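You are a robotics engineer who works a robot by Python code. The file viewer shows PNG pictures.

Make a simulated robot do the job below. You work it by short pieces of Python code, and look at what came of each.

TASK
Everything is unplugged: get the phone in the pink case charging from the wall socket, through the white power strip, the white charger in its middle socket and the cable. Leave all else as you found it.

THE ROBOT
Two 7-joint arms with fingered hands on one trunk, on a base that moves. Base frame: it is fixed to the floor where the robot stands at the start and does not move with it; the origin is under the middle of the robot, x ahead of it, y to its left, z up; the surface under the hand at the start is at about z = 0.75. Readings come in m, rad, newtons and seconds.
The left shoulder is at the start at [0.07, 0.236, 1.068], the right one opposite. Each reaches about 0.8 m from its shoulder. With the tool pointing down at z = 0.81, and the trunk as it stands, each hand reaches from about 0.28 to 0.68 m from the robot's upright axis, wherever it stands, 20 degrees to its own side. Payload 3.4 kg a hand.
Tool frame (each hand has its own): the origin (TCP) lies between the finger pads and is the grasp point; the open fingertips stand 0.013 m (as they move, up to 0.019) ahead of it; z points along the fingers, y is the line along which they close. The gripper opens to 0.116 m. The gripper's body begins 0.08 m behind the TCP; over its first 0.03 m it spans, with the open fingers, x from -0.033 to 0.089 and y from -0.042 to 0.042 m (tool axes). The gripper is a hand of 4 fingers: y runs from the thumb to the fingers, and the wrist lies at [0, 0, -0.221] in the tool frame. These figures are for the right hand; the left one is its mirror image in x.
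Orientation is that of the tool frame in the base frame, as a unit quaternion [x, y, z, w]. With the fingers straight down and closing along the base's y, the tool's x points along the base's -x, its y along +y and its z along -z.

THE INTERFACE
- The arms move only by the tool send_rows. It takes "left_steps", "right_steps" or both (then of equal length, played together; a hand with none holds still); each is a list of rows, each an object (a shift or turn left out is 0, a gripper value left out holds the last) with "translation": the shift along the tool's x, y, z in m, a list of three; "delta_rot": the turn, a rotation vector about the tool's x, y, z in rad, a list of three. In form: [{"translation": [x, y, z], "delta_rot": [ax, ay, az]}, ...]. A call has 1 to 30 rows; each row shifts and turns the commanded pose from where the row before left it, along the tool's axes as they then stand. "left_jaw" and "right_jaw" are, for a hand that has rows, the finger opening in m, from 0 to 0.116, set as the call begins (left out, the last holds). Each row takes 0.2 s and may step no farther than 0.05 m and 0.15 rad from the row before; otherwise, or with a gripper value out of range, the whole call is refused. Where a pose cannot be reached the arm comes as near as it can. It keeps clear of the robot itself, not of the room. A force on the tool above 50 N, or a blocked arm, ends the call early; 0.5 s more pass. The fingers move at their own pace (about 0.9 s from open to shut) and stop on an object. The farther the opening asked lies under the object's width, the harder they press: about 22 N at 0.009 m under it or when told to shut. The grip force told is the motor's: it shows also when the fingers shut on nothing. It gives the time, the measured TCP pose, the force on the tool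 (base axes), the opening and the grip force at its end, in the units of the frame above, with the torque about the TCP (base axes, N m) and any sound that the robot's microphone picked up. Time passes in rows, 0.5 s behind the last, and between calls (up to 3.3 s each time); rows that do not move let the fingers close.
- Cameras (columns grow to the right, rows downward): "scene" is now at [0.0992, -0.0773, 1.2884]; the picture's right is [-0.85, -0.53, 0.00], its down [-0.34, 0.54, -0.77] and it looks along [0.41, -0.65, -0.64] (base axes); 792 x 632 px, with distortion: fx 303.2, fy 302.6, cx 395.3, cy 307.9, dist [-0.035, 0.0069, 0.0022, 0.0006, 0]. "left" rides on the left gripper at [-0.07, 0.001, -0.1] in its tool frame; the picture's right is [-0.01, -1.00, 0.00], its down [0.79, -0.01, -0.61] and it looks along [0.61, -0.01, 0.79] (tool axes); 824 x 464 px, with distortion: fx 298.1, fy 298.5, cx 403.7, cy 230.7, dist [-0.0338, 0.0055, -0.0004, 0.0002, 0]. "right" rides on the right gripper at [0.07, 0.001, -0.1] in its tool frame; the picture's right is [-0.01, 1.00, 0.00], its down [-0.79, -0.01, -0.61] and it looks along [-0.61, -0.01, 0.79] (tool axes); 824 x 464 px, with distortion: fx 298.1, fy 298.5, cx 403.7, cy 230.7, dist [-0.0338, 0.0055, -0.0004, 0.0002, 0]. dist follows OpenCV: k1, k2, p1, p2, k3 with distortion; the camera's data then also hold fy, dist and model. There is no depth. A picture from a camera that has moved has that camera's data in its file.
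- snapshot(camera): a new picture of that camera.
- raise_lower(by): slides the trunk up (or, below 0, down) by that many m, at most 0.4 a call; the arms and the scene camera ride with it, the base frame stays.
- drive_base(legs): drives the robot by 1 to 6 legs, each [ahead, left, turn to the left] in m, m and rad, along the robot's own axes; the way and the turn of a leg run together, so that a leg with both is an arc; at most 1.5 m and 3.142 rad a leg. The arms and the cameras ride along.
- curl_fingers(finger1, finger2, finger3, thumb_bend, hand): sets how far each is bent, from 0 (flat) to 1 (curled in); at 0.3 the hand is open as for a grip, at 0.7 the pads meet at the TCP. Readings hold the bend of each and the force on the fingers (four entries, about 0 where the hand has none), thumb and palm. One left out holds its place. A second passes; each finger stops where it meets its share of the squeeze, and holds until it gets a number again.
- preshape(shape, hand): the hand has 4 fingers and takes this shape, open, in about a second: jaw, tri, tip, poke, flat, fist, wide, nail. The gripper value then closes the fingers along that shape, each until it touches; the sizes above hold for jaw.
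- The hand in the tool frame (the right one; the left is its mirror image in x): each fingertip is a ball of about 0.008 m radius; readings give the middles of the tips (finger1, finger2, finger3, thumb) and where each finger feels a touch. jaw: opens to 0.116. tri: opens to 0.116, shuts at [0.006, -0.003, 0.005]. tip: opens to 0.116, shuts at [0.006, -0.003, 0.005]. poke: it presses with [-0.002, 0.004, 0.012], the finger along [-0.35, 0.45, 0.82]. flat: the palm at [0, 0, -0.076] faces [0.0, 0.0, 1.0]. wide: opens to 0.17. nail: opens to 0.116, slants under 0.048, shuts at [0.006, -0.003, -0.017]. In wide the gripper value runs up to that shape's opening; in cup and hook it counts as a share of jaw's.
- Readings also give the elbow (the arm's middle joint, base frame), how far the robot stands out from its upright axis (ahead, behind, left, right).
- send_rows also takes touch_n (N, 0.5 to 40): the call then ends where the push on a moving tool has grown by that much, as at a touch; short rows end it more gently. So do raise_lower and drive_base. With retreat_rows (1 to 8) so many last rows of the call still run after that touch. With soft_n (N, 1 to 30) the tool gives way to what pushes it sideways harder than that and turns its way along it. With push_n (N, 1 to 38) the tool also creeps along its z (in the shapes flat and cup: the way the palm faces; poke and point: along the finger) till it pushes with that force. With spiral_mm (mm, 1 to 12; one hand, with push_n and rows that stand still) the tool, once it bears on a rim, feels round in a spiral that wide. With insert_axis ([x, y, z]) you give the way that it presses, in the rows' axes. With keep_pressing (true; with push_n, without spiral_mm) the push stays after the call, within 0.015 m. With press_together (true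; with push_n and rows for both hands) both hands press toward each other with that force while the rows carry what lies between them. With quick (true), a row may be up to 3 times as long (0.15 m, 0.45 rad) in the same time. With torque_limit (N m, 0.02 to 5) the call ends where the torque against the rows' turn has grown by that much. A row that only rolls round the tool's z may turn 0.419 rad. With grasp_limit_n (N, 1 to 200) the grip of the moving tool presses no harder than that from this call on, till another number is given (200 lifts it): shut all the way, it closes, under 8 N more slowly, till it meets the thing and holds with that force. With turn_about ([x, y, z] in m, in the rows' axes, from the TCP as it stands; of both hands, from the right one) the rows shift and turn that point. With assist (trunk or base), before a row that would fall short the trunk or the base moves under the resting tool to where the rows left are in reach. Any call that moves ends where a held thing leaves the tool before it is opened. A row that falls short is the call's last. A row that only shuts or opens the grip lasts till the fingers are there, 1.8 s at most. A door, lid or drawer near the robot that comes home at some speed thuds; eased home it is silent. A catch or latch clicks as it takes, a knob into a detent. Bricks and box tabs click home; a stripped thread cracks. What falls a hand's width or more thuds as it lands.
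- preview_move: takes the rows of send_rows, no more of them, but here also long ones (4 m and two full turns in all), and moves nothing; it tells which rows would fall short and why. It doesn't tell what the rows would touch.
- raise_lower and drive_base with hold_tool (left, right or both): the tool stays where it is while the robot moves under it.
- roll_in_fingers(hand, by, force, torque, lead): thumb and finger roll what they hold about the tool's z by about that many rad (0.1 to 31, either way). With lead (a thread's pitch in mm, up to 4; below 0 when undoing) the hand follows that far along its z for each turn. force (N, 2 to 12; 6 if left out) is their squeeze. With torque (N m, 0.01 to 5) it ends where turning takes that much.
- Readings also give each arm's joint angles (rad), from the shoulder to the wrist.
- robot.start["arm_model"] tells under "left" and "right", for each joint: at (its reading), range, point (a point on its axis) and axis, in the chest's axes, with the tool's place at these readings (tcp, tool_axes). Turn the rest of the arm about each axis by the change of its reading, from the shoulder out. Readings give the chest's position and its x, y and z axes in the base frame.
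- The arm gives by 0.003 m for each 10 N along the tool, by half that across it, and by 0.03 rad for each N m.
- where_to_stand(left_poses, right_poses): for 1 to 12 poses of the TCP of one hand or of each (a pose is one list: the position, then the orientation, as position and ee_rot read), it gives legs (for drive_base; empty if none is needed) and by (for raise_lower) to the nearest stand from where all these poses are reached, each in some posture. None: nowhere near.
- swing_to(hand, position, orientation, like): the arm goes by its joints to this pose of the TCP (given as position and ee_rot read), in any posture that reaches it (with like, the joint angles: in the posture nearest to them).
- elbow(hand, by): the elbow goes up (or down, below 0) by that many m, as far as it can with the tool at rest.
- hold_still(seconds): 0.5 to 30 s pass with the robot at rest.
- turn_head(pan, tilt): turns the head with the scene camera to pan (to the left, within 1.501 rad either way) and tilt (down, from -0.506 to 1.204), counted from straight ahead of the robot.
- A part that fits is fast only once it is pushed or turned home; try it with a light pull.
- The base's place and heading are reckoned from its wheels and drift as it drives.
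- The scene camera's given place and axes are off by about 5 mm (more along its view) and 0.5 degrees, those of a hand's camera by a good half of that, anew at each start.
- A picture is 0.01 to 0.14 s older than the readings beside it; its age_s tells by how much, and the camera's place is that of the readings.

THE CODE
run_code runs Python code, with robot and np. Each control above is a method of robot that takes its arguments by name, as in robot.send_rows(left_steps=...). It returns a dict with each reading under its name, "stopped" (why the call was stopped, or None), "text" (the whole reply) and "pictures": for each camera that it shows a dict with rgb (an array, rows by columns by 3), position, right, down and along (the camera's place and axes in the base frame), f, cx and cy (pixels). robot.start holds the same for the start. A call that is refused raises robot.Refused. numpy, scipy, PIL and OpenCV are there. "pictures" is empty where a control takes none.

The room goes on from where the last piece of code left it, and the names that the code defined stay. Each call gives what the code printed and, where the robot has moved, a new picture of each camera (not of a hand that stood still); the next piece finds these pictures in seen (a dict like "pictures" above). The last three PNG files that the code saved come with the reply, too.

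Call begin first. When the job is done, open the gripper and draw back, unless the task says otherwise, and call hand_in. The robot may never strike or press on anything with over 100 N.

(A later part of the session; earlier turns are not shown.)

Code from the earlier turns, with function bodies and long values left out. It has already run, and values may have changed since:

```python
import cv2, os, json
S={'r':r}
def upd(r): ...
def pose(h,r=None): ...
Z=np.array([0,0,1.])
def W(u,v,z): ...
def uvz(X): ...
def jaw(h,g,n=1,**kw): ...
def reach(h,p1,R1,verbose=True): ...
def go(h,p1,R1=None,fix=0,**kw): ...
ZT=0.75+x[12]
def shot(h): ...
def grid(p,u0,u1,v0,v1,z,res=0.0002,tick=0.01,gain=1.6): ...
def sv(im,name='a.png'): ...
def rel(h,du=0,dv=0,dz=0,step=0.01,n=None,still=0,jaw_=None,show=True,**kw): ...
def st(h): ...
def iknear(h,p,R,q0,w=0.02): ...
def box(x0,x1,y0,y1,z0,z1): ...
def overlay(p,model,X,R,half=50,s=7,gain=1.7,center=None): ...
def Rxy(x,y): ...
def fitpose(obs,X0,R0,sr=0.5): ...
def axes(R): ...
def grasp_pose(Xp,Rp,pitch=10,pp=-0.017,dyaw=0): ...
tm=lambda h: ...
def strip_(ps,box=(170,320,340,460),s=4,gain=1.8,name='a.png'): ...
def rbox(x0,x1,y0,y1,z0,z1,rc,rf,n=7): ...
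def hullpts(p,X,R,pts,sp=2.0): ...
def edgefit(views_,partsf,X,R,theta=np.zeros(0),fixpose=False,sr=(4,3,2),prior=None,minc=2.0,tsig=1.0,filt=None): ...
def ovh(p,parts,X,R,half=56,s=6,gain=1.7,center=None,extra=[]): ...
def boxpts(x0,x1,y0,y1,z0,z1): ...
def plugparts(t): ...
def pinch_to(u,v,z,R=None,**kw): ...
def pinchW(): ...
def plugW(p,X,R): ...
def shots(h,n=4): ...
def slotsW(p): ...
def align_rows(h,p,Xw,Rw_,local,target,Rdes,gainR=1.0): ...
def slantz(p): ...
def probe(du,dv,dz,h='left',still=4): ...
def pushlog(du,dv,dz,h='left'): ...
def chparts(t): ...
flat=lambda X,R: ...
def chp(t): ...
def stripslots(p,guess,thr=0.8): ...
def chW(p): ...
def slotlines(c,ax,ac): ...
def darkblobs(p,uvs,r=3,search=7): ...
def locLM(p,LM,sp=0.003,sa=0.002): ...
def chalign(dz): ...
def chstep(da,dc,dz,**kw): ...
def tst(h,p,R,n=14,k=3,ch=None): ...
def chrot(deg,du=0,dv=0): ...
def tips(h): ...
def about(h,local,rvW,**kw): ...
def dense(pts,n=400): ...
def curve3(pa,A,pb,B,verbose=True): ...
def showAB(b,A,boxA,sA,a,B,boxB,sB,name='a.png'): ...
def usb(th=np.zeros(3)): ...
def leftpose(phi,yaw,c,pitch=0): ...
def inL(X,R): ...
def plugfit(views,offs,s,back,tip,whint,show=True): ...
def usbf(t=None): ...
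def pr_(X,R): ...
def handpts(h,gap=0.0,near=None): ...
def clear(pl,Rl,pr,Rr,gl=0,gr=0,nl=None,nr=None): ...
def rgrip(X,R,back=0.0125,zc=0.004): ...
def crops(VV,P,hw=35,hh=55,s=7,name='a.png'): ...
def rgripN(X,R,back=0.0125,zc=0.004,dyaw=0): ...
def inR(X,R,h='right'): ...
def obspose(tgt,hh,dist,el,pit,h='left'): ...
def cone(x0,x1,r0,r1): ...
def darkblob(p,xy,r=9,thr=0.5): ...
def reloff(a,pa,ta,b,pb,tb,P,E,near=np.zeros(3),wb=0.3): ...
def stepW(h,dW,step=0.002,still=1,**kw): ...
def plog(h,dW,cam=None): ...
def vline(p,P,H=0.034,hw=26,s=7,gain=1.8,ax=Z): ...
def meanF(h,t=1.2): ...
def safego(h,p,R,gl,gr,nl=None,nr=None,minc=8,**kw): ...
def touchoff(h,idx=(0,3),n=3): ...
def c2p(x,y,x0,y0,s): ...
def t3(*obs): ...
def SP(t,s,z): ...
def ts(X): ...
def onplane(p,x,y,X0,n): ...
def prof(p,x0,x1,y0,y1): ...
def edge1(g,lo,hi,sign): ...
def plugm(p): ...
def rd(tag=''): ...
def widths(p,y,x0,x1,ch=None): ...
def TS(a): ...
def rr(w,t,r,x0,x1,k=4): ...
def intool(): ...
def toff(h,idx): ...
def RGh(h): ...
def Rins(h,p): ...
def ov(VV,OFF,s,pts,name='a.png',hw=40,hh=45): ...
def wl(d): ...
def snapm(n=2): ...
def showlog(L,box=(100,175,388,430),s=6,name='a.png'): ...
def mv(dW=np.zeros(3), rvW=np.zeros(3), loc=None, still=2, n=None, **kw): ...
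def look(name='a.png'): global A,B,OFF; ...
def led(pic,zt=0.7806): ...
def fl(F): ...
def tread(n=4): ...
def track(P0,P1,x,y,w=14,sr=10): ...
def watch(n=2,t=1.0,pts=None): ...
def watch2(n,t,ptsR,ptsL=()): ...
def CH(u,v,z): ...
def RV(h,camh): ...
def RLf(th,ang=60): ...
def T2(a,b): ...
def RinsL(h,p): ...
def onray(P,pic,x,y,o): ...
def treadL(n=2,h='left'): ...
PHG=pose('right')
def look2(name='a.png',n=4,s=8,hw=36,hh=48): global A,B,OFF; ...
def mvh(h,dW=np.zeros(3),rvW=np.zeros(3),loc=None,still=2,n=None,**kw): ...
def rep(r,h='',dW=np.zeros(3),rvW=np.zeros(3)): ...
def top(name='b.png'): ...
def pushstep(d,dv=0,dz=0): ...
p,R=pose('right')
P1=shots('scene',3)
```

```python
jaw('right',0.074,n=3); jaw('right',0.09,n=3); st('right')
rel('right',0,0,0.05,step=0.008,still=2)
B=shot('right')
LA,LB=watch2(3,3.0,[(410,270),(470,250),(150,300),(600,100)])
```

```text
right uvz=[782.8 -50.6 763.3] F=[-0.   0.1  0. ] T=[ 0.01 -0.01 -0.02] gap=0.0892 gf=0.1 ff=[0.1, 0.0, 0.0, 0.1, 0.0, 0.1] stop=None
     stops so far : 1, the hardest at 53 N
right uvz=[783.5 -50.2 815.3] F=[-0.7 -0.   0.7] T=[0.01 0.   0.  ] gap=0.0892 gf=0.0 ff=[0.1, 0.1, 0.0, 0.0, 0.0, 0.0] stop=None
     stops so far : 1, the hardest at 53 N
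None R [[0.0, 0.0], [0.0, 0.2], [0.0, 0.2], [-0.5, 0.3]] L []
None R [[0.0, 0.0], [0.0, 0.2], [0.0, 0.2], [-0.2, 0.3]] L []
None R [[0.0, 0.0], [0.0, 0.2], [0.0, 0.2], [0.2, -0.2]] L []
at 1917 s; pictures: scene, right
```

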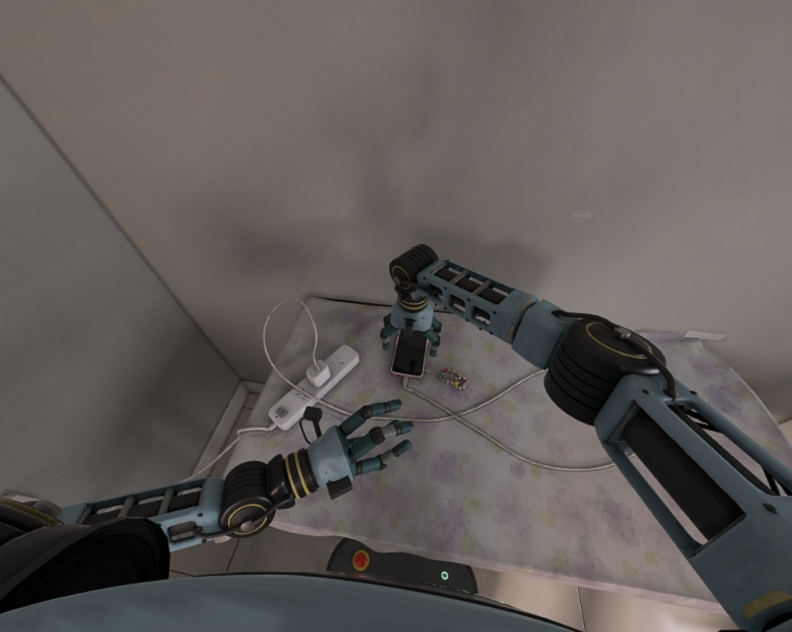

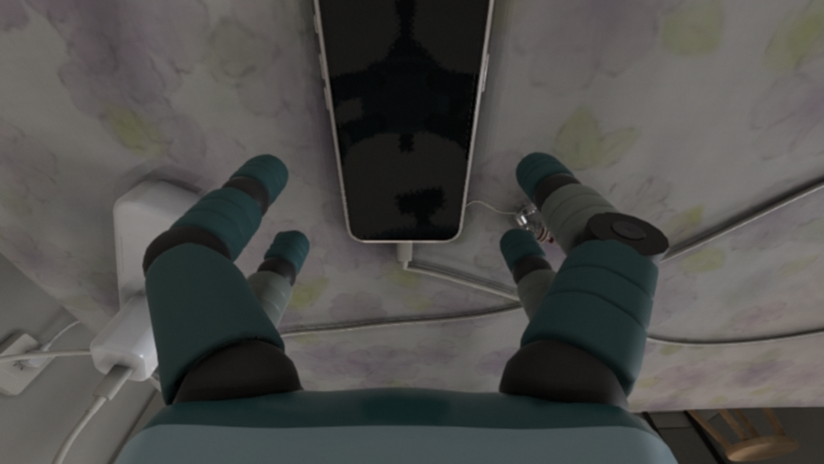

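```python
rel('right',-0.04,-0.08,0.10,step=0.015)
print(S['r']['left_joint angles'])
```

```text
right uvz=[ 743.1 -129.8  915.1] F=[ 0.2 -0.8 -0.3] T=[-0.06 -0.01  0.  ] gap=0.0892 gf=0.1 ff=[0.0, 0.0, 0.0, 0.0, 0.2, 0.0] stop=None
     stops so far : 1, the hardest at 53 N
[-0.319, 1.08, -0.824, 2.349, -2.239, -0.281, -0.456]
at 1919 s; pictures: scene, right
```

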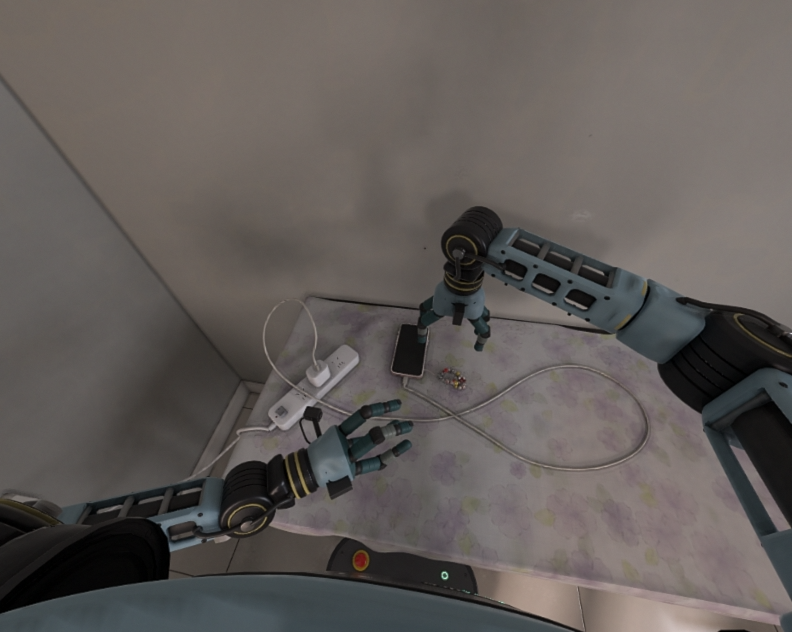

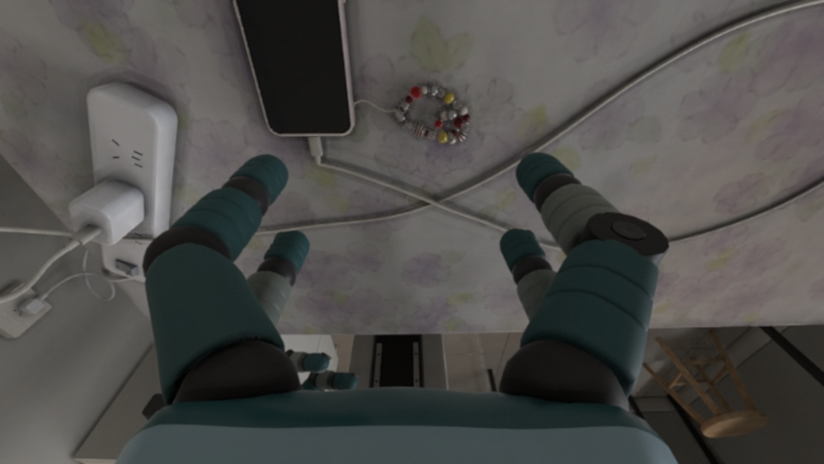

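```python
P1=shots('scene',3); X,info=led(P1); print(np.round(uvz(X),4),info)
for ch in (0,30,57,90,147,180,-33,-90,-123):
    print(ch,end=''); tst('left',W(0.60,0.17,0.80),RV('left',ch),n=8,k=2)
p,R=pose('left')
for ch in (30,57,90):
    print(ch,reach('left',W(0.55,0.06,0.92),RV('left',ch)))
```

```text
[0.5198 0.1349 0.7806] (np.float64(295.2678617068001), np.float64(453.4918843437996), np.float32(17.561712))
0    [(0.34, [0.6, 1.2, -1.1, 2.2, -2.1, 1.4, -0.6], [0.4, 0.39, 1.09]), (0.34, [1.4, 1.2, -1.9, 2.2, -1.9, 1.2, -0.5], [0.44, 0.4, 1.14])]
30    [(0.34, [0.6, 1.2, -1.1, 2.2, -2.1, 1.4, -0.1], [0.4, 0.39, 1.08]), (0.15, [0.1, 0.9, -0.5, 2.2, 0.9, -1.7, 2.9], [0.36, 0.36, 1.01])]
57    [(0.34, [0.6, 1.2, -1.0, 2.2, -2.1, 1.4, 0.3], [0.4, 0.39, 1.08]), (0.26, [1.7, 1.1, -2.3, 2.2, -1.9, 1.0, 0.5], [0.46, 0.39, 1.18])]
90    [(0.34, [0.3, 1.1, -0.7, 2.2, -2.2, 1.5, 0.9], [0.38, 0.38, 1.05]), (0.31, [1.7, 1.1, -2.3, 2.2, -1.9, 1.1, 1.1], [0.45, 0.39, 1.17])]
147    [(0.34, [0.2, 1.0, -0.6, 2.2, -2.2, 1.6, 1.8], [0.37, 0.37, 1.03]), (0.34, [0.2, 1.0, -0.5, 2.2, -2.2, 1.6, 1.8], [0.37, 0.37, 1.02])]
180    [(0.32, [0.1, 0.9, -0.5, 2.2, -2.3, 1.7, 2.3], [0.36, 0.36, 1.01]), (0.2, [1.8, 1.1, -2.4, 2.2, -1.9, 1.0, 2.7], [0.46, 0.39, 1.19])]
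-33    [(0.34, [0.7, 1.2, -1.2, 2.2, -2.1, 1.4, -1.2], [0.41, 0.4, 1.09]), (0.34, [1.4, 1.2, -2.0, 2.2, -1.9, 1.2, -1.1], [0.44, 0.4, 1.15])]
-90    [(0.34, [0.8, 1.2, -1.2, 2.2, -2.1, 1.4, -2.2], [0.41, 0.4, 1.1]), (0.34, [1.1, 1.2, -1.6, 2.2, -2.0, 1.3, -2.1], [0.43, 0.4, 1.12])]
-123    [(0.25, [0.8, 1.2, -1.3, 2.2, -2.0, 1.4, -2.8], [0.41, 0.4, 1.1]), (0.0, [-0.1, 0.3, -0.1, 2.2, -2.8, 2.0, 2.8], [0.32, 0.24, 0.92])]
UNREACH left hand would fall short: row 3, 4, 5, 6, 7, 8, 9, 10, 11, 12 (row 3: joint 4 at its end (1 is at the shoulder); short by 0.009 m and 0.122 rad; another posture of the arm reaches the last pose; with assist the robot looks for a place from which the rows are in reach)
30 False
UNREACH left hand would fall short: row 2, 3, 4, 5, 6, 7, 8, 9, 10, 11, 12 (row 2: joint 4 at its end (1 is at the shoulder); short by 0.004 m and 0.052 rad; another posture of the arm reaches the last pose; with assist the robot looks for a place from which the rows are in reach)
57 False
UNREACH left hand would fall short: row 2, 3, 4, 5, 6, 7, 8, 9, 10, 11, 12 (row 2: joint 4 at its end (1 is at the shoulder); short by 0.005 m and 0.07 rad; another posture of the arm reaches the last pose; with assist the robot looks for a place from which the rows are in reach)
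90 False
at 1919 s; pictures: scene
```

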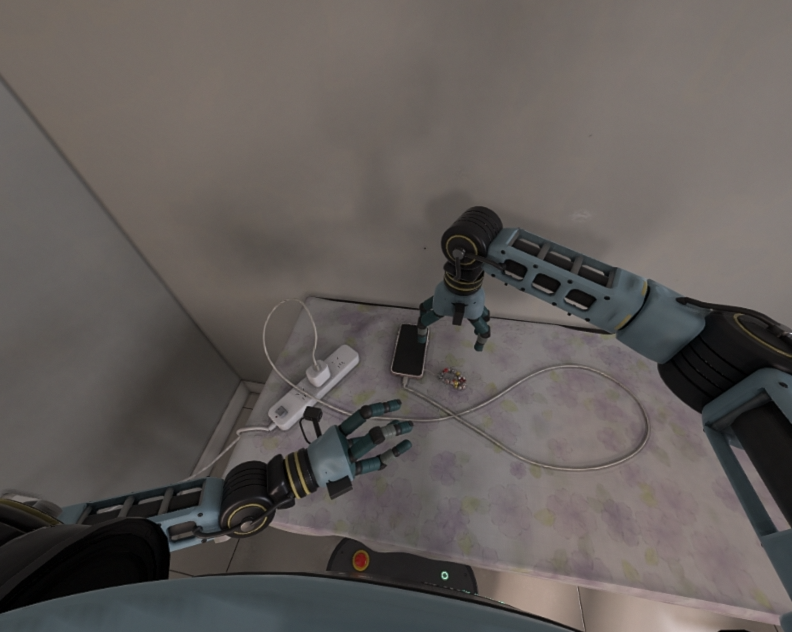

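```python
r=upd(robot.raise_lower(by=0.04))
r=upd(robot.drive_base(legs=[[-0.06,0,0],[0,0.042,0]]))
print(r['stopped'], r['robot x, y, heading'], np.round(uvz(np.array(r['chest position'])),3))
st('left'); st('right')
for ch in (30,57,90,147):
    print(ch,reach('left',W(0.55,0.06,0.90),RV('left',ch)))
```

```text
None [0.1733, -0.0967, -0.263] [ 0.196 -0.049  1.219]
left uvz=[495.1 -14.3 954.9] F=[-0.3  0.  -0.4] T=[0.01 0.03 0.01] gap=0.0496 gf=0.0 ff=[0.0, 0.1, 0.0, 0.0, 0.0, 0.1] stop=None
     stops so far : 1, the hardest at 53 N
right uvz=[685.8 -89.8 953.2] F=[ 0.3 -0.5  0.6] T=[-0.    0.01  0.01] gap=0.0892 gf=0.1 ff=[0.0, 0.0, 0.0, 0.0, 0.0, 0.1] stop=None
     stops so far : 1, the hardest at 53 N
UNREACH left hand would fall short: row 4, 5, 6, 7, 8 (row 4: joint 4 at its end (1 is at the shoulder); short by 0.007 m and 0.122 rad; another posture of the arm reaches the last pose; with assist the robot looks for a place from which the rows are in reach)
30 False
UNREACH left hand would fall short: row 3, 4, 5, 6, 7, 8, 9, 10, 11, 12 (row 3: joint 4 at its end (1 is at the shoulder); short by 0.006 m and 0.087 rad; another posture of the arm reaches the last pose; with assist the robot looks for a place from which the rows are in reach)
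57 False
UNREACH left hand would fall short: row 3, 4, 5, 6, 7, 8, 9, 10, 11, 12 (row 3: joint 4 at its end (1 is at the shoulder); short by 0.007 m and 0.122 rad; another posture of the arm reaches the last pose; with assist the robot looks for a place from which the rows are in reach)
90 False
UNREACH left hand would fall short: row 3, 4, 5, 6, 7, 8, 9, 10, 11, 12 (row 3: joint 4 at its end (1 is at the shoulder); short by 0.004 m and 0.105 rad; another posture of the arm reaches the last pose; with assist the robot looks for a place from which the rows are in reach)
147 False
at 1922 s; pictures: scene, right, left
```

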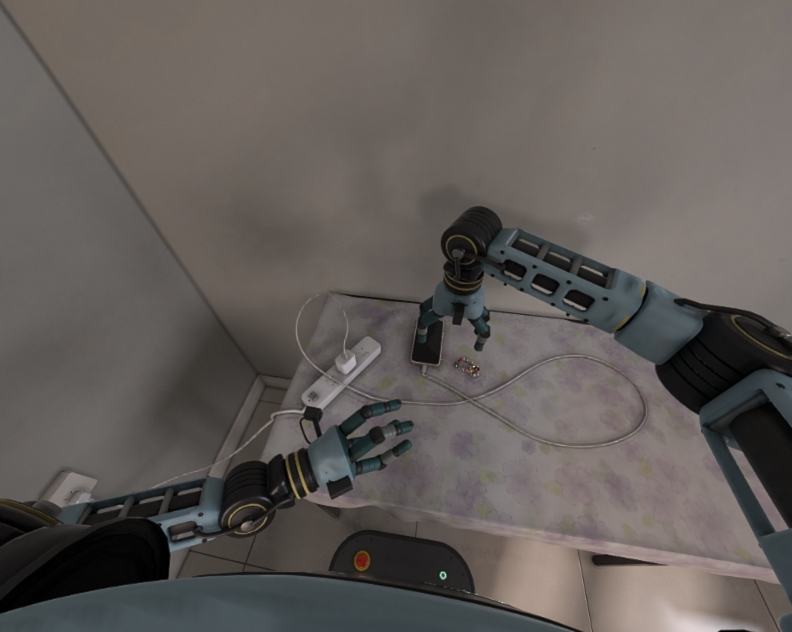

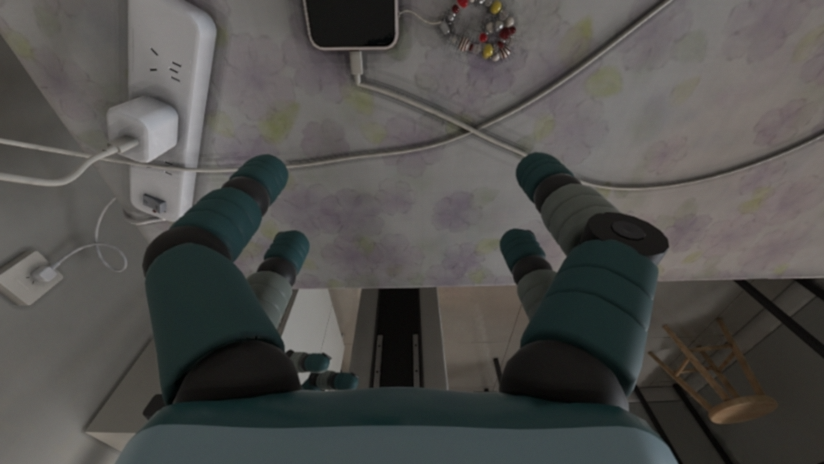

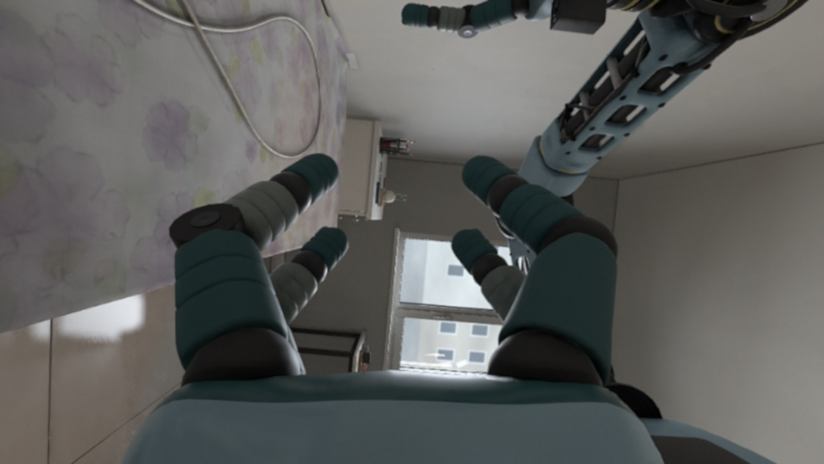

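```python
rel('right',-0.02,-0.15,0.0,step=0.02)
go('left',W(0.56,0.0,0.90),step=0.015)
for ch in (30,57,90,147):
    print(ch,reach('left',W(0.56,0.07,0.86),RV('left',ch)))
```

```text
right uvz=[ 664.7 -237.8  953.9] F=[-0.3  0.1  0.2] T=[ 0.02 -0.03  0.01] gap=0.0892 gf=0.0 ff=[0.0, 0.1, 0.0, 0.0, 0.1, 0.0] stop=None
     stops so far : 1, the hardest at 53 N
left at [ 0.559  -0.0013  0.8995] err mm [-1.  -1.3 -0.5] ang [-0.     0.003  0.   ] F [0.2, 0.1, -0.2] stop None
30 True
57 True
90 True
147 True
at 1927 s; pictures: scene, right, left
```

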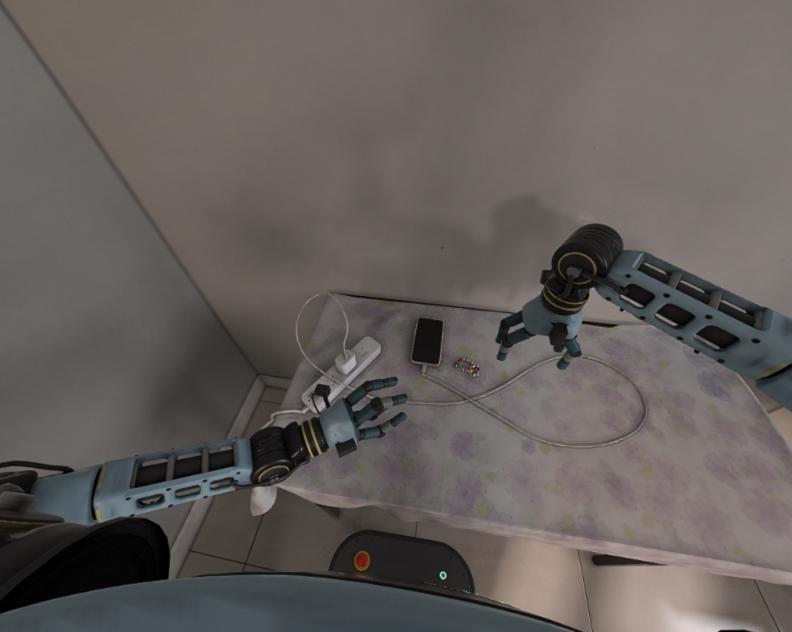

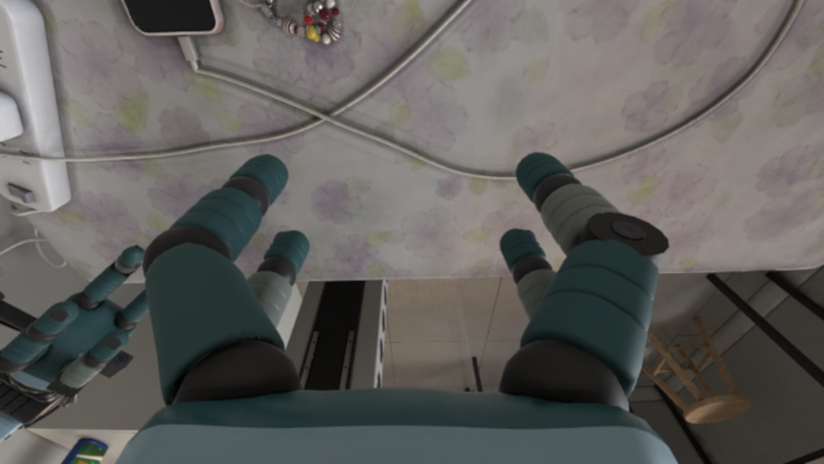

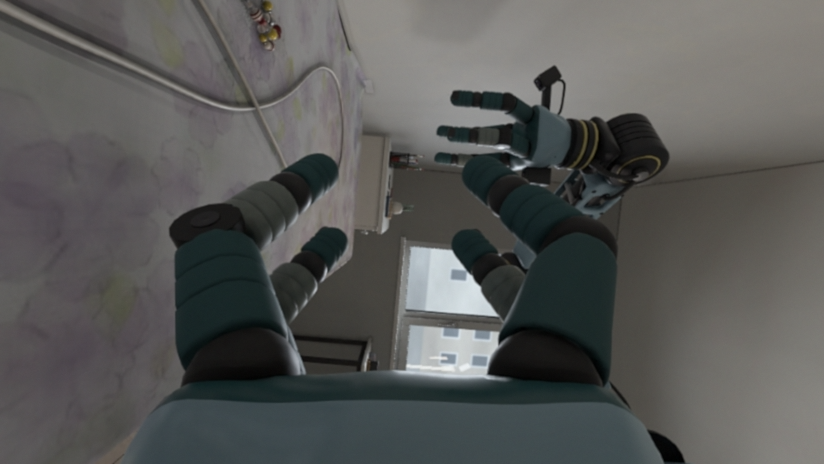

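```python
RK=RV('left',147)
go('left',W(0.56,0.07,0.87),RK,step=0.012,astep=0.1)
go('left',W(0.575,0.19,0.865),RK,step=0.012,jaw=0.07)
A1=shots('left',3); st('left')
X,info=led(A1); print(np.round(uvz(X),4),info)
sv(grid(A1,0.54,0.70,0.10,0.27,0.7806,res=0.0002,tick=0.01,gain=1.2))
```

```text
left at [0.5604 0.0698 0.8697] err mm [ 0.4 -0.2 -0.3] ang [ 0.002 -0.001 -0.003] F [0.4, 0.4, 0.4] stop None
left at [0.5749 0.1916 0.8652] err mm [-0.1  1.6  0.2] ang [ 0.001  0.002 -0.002] F [-0.7, 0.0, -0.2] stop None
left uvz=[574.9 191.6 865.2] F=[-0.7 -0.2 -0.2] T=[0.05 0.   0.02] gap=0.069 gf=0.0 ff=[0.0, 0.0, 0.1, 0.0, 0.0, 0.0] stop=None
     stops so far : 1, the hardest at 53 N
[0.5838 0.1969 0.7806] (np.float64(418.6621467507945), np.float64(150.1794399496816), np.float32(30.195602))
at 1936 s; pictures: scene, left, a.png
```

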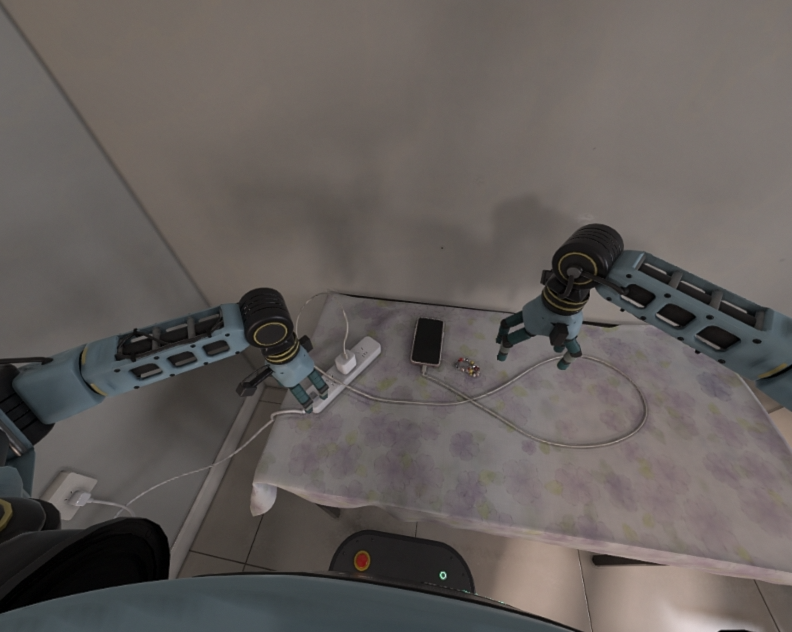

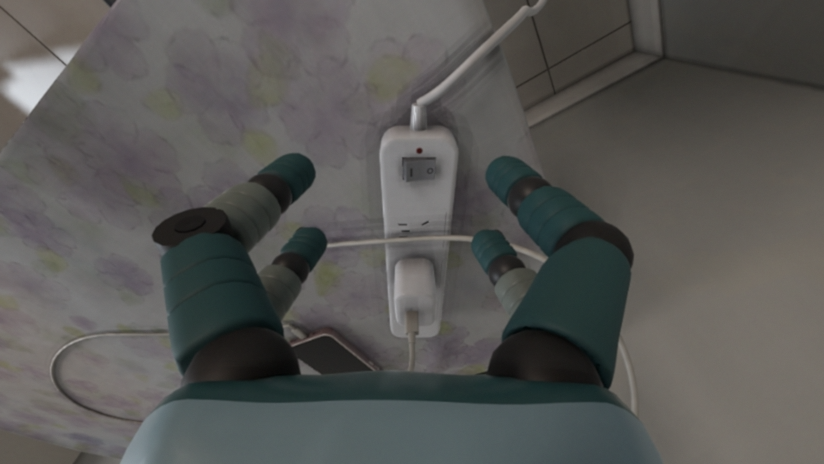

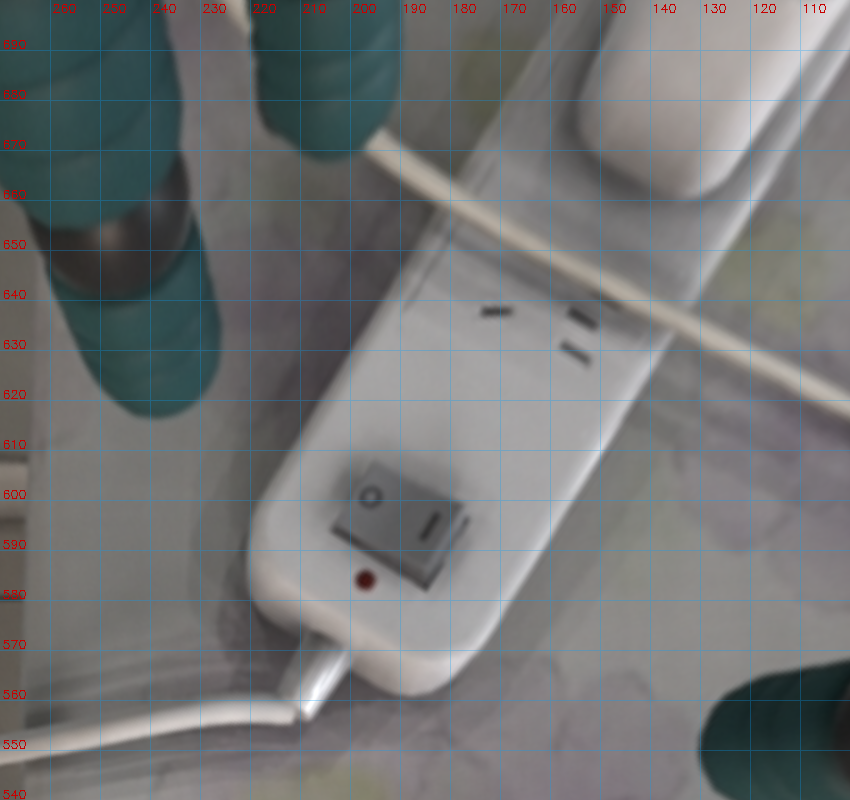

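```python
r=upd(robot.preshape(shape='poke',hand='left'))
print(r['left_fingertips'], r['left_bend'])
p,R=pose('left')
for t in r['left_fingertips']: print(np.round(uvz(p+R.apply(t))*1000,1))
```

```text
[[-0.0194, 0.0118, -0.0181], [0.0193, 0.0122, -0.0192], [0.0184, -0.0118, -0.0185], [-0.0029, 0.0032, 0.0061]] [0.73, 0.73, 0.73, 0.19]
[552.2 192.2 883.7]
[584.5 170.9 884.8]
[596.8 191.5 884.1]
[570.8 190.5 859.5]
at 1938 s; pictures: scene, left
```

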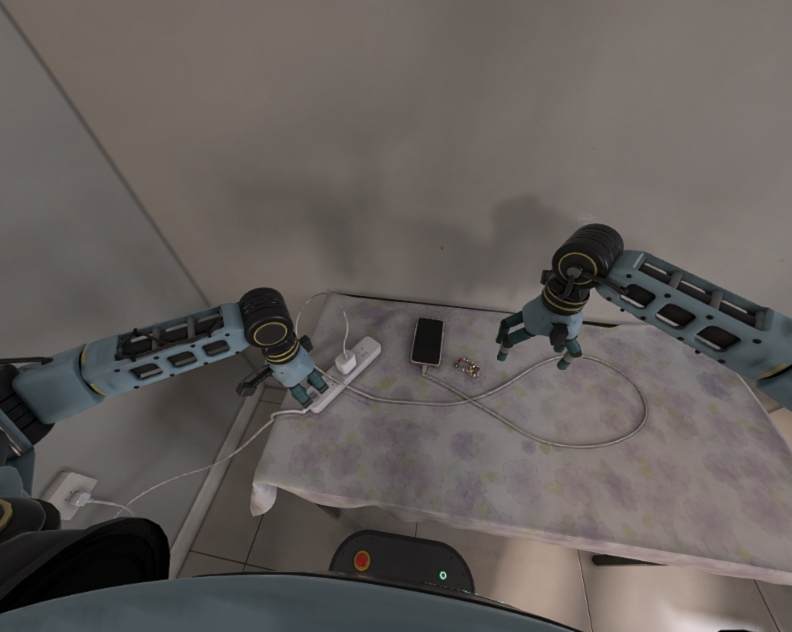

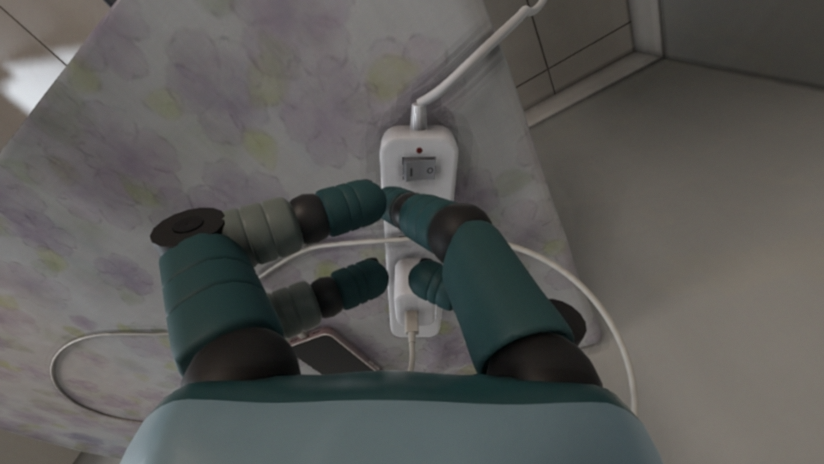

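```python
TP=np.array([-0.0029,0.0032,0.0061])
tgt=W(0.590,0.1845,0.815)
go('left',tgt-RK.apply(TP)+W(-0.012,0.008,0),RK,step=0.01,fix=1)
A2=shots('left',3)
X,info=led(A2); print(np.round(uvz(X),4),info)
p,R=pose('left'); print(np.round(uvz(p+R.apply(TP))*1000,1))
sv(np.hstack([grid(A1,0.565,0.625,0.16,0.22,0.7836,res=0.0001,tick=0.005,gain=1.3),grid(A2,0.565,0.625,0.16,0.22,0.7836,res=0.0001,tick=0.005,gain=1.5)]))
```

```text
left at [0.5822 0.1921 0.8203] err mm [-0.  -1.5 -0.8] ang [ 0.001 -0.003  0.005] F [-0.2, -0.1, -0.5] stop None
[0.5836 0.1973 0.7806] (np.float64(414.12788342191897), np.float64(172.86196243038108), np.float32(35.864155))
[578.  191.  814.2]
at 1940 s; pictures: scene, left, a.png
```

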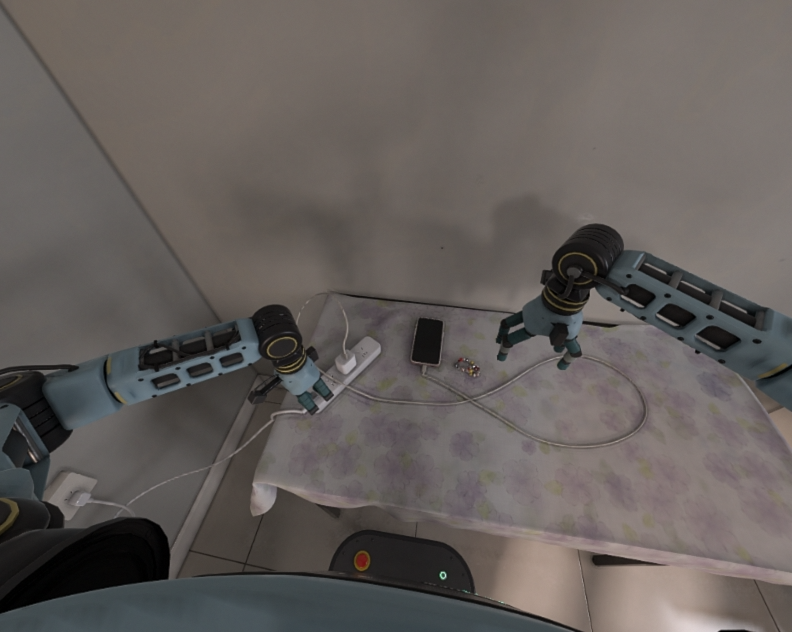

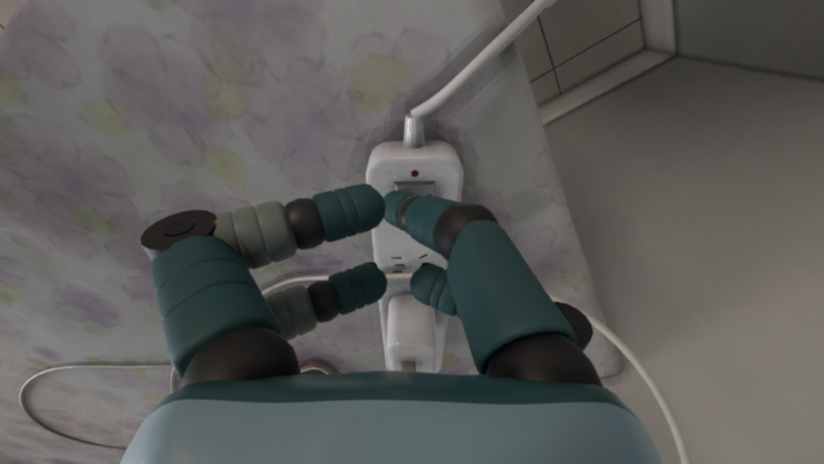

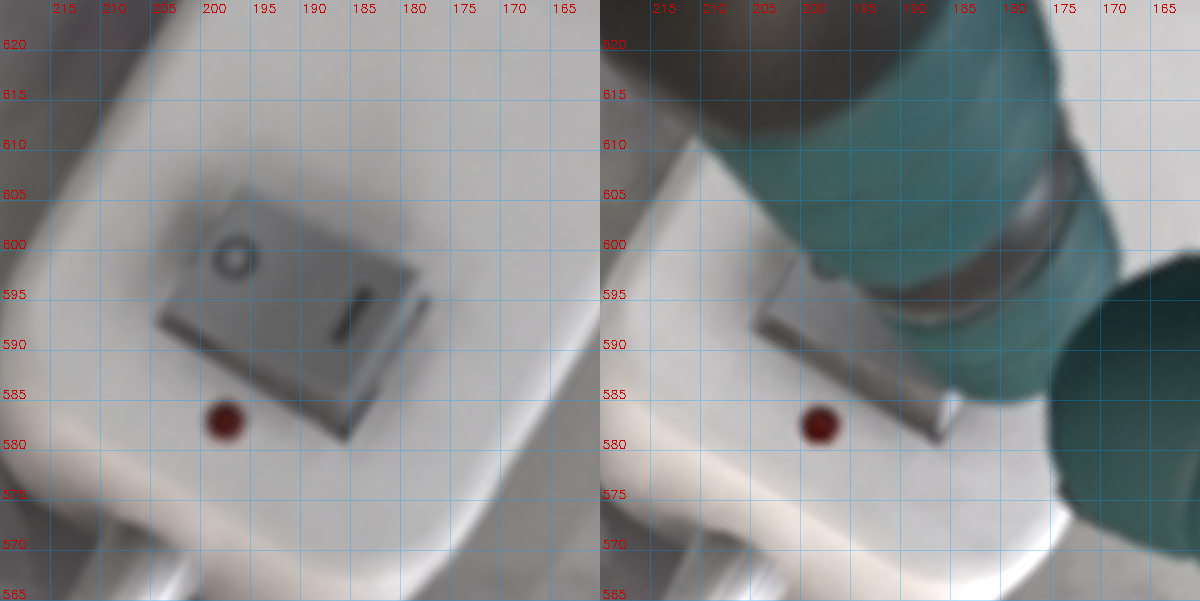

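```python
tgt=W(0.5915,0.1853,0.803)
go('left',tgt-RK.apply(TP),RK,step=0.006,fix=2)
p,R=pose('left'); print(np.round(uvz(p+R.apply(TP))*1000,1))
r=rel('left',0,0,-0.018,step=0.001,touch_n=7)
p,R=pose('left'); print(np.round(uvz(p+R.apply(r['left_fingertips'][3]))*1000,1), r.get('heard'), r.get('left_touch'))
A3=shots('left',2)
```

```text
left at [0.5959 0.187  0.8083] err mm [ 0.2  0.6 -0.8] ang [ 0.003  0.003 -0.003] F [0.5, -0.1, -1.0] stop None
[591.7 185.9 802.2]
left uvz=[597.9 187.1 798.2] F=[-0.8  0.9 -0.5] T=[-0.01  0.01 -0.03] gap=0.0 gf=0.1 ff=[0.0, 0.0, 0.0, 0.0, 0.2, 0.1] stop=stopped in row 16 (left hand): the force on the tool changed by as much as was asked; the commanded pose now lies on the row's line, as far along as the tool got
     left_touch : [None, None, None, [-0.001, -0.0047, 0.015]]
     heard : click
     stops so far : 1, the hardest at 53 N
     stopped in row 16 (left hand) : the force on the tool changed by as much as was asked; the commanded pose now lies on the row's line, as far along as the tool got
[597.9 187.9 792.4] click [None, None, None, [-0.001, -0.0047, 0.015]]
at 1946 s; pictures: scene, left
```

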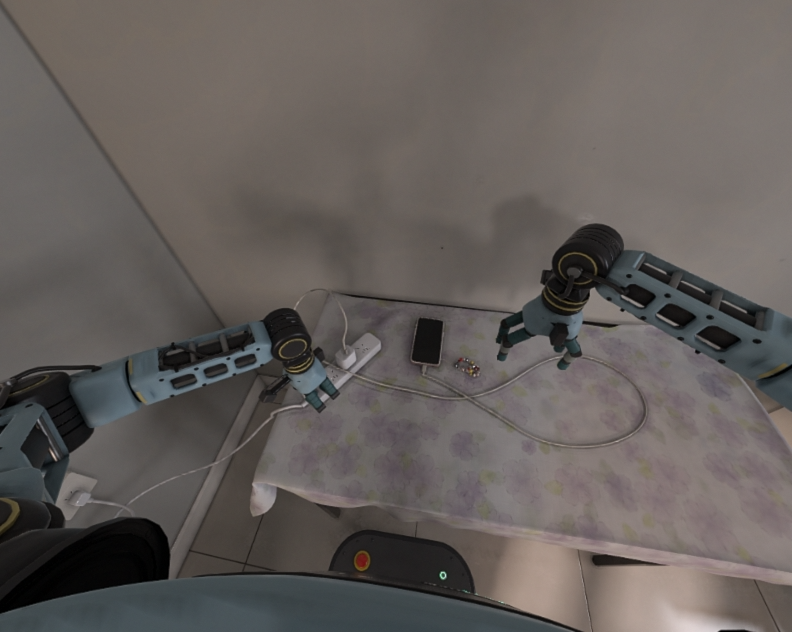

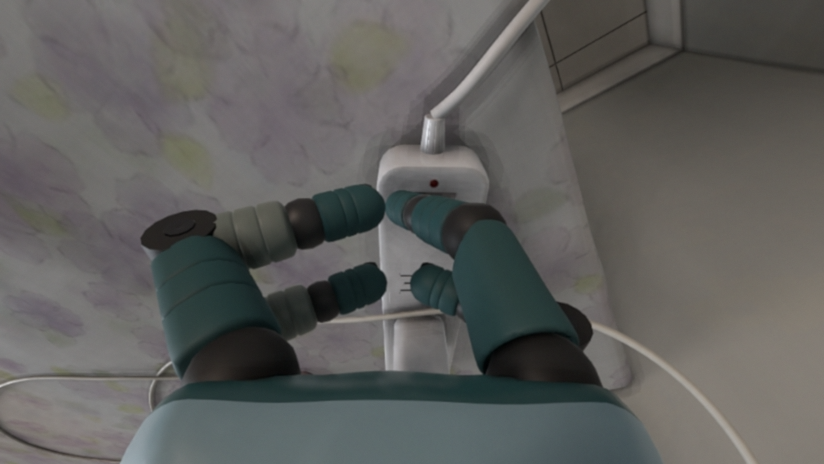

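```python
go('left',W(0.575,0.19,0.865),RK,step=0.01)
A4=shots('left',3)
X,info=led(A4); print(np.round(uvz(X),4),info)
sv(np.hstack([grid(A1,0.565,0.635,0.16,0.23,0.7836,res=0.00012,tick=0.005,gain=1.3),grid(A4,0.565,0.635,0.16,0.23,0.7836,res=0.00012,tick=0.005,gain=1.3)]))
```

```text
left at [0.5733 0.1897 0.8653] err mm [-1.7 -0.3  0.3] ang [ 0.002 -0.001 -0.003] F [0.1, -1.0, -0.2] stop None
[0.5971 0.2038 0.7806] (np.float64(438.6844166682324), np.float64(164.6188878118056), np.float32(28.387833))
at 1948 s; pictures: scene, left, a.png
```

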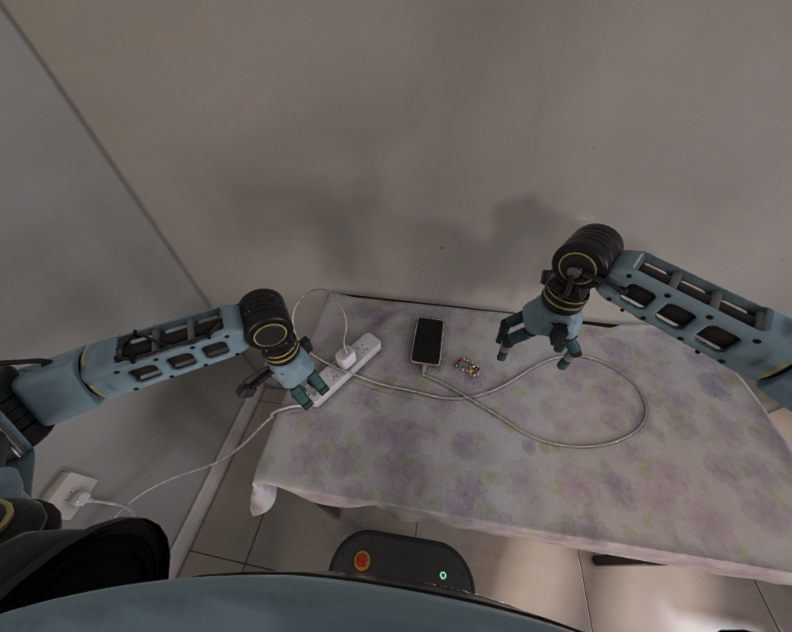

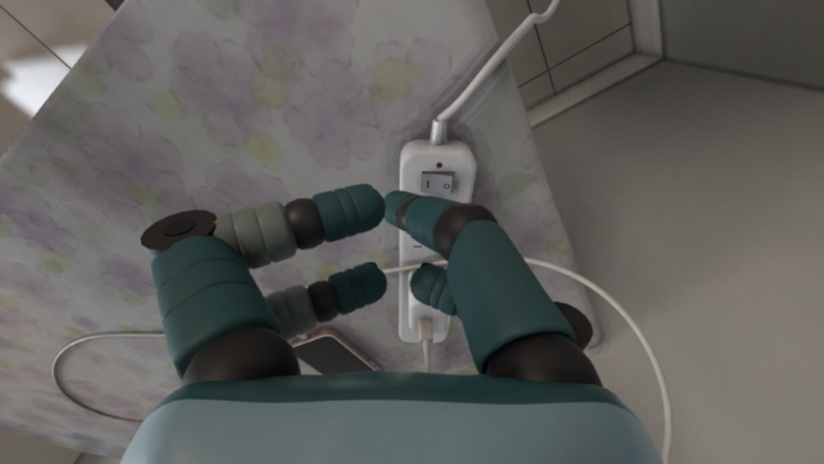

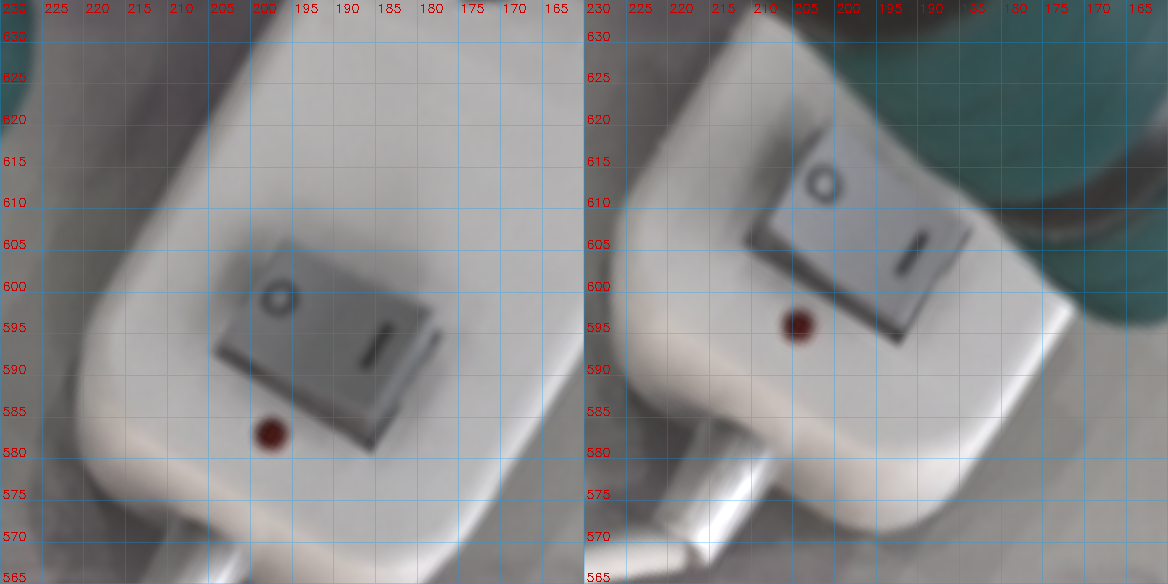

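```python
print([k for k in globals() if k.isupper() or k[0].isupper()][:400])
r=upd(robot.turn_head(pan=0.9,tilt=0.8))
P2=shots('scene',3)
sv(cv2.resize(np.clip(P2['rgb'].astype(np.float32)*1.4,0,255).astype(np.uint8),None,fx=1.5,fy=1.5,interpolation=cv2.INTER_CUBIC))
```

```text
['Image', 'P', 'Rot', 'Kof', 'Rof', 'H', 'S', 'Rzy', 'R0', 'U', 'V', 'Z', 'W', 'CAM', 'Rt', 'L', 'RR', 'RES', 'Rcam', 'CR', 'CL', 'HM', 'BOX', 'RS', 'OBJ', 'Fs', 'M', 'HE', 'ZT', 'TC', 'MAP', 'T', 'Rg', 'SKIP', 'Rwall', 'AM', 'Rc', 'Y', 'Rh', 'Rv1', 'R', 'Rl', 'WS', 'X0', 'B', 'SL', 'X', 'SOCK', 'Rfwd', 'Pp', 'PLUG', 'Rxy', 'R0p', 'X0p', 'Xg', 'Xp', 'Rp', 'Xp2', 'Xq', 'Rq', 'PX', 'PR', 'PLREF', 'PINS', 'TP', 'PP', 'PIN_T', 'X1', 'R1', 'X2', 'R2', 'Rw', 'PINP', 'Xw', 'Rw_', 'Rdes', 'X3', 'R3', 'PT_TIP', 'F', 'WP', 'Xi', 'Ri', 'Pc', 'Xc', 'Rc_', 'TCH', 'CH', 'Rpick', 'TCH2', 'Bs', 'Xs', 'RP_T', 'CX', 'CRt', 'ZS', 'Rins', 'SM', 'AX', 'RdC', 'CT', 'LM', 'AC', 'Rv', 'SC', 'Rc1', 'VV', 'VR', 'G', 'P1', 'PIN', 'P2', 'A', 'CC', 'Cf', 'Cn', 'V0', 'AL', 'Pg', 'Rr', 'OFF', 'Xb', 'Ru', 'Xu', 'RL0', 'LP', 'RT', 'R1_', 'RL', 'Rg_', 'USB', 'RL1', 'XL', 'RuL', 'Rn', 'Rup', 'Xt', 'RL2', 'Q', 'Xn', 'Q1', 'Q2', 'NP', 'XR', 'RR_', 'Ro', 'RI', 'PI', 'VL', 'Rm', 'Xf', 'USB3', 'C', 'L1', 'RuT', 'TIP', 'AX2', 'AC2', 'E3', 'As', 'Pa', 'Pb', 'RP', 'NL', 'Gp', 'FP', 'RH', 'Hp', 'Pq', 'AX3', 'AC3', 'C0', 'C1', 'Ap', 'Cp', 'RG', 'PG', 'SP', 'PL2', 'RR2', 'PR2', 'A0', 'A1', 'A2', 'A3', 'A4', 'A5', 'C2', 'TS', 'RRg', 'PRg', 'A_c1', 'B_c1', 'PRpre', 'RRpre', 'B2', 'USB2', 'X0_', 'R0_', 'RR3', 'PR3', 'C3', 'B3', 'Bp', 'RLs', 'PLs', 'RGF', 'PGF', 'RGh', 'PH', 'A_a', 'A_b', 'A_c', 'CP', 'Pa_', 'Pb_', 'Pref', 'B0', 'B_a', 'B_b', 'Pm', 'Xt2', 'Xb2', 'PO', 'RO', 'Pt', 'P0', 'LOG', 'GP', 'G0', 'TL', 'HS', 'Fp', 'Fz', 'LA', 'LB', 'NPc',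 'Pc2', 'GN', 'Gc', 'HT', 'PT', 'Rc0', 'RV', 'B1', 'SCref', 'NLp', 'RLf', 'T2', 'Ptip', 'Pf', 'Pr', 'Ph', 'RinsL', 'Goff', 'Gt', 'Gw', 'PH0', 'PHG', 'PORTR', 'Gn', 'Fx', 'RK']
at 1949 s; pictures: scene, a.png
```

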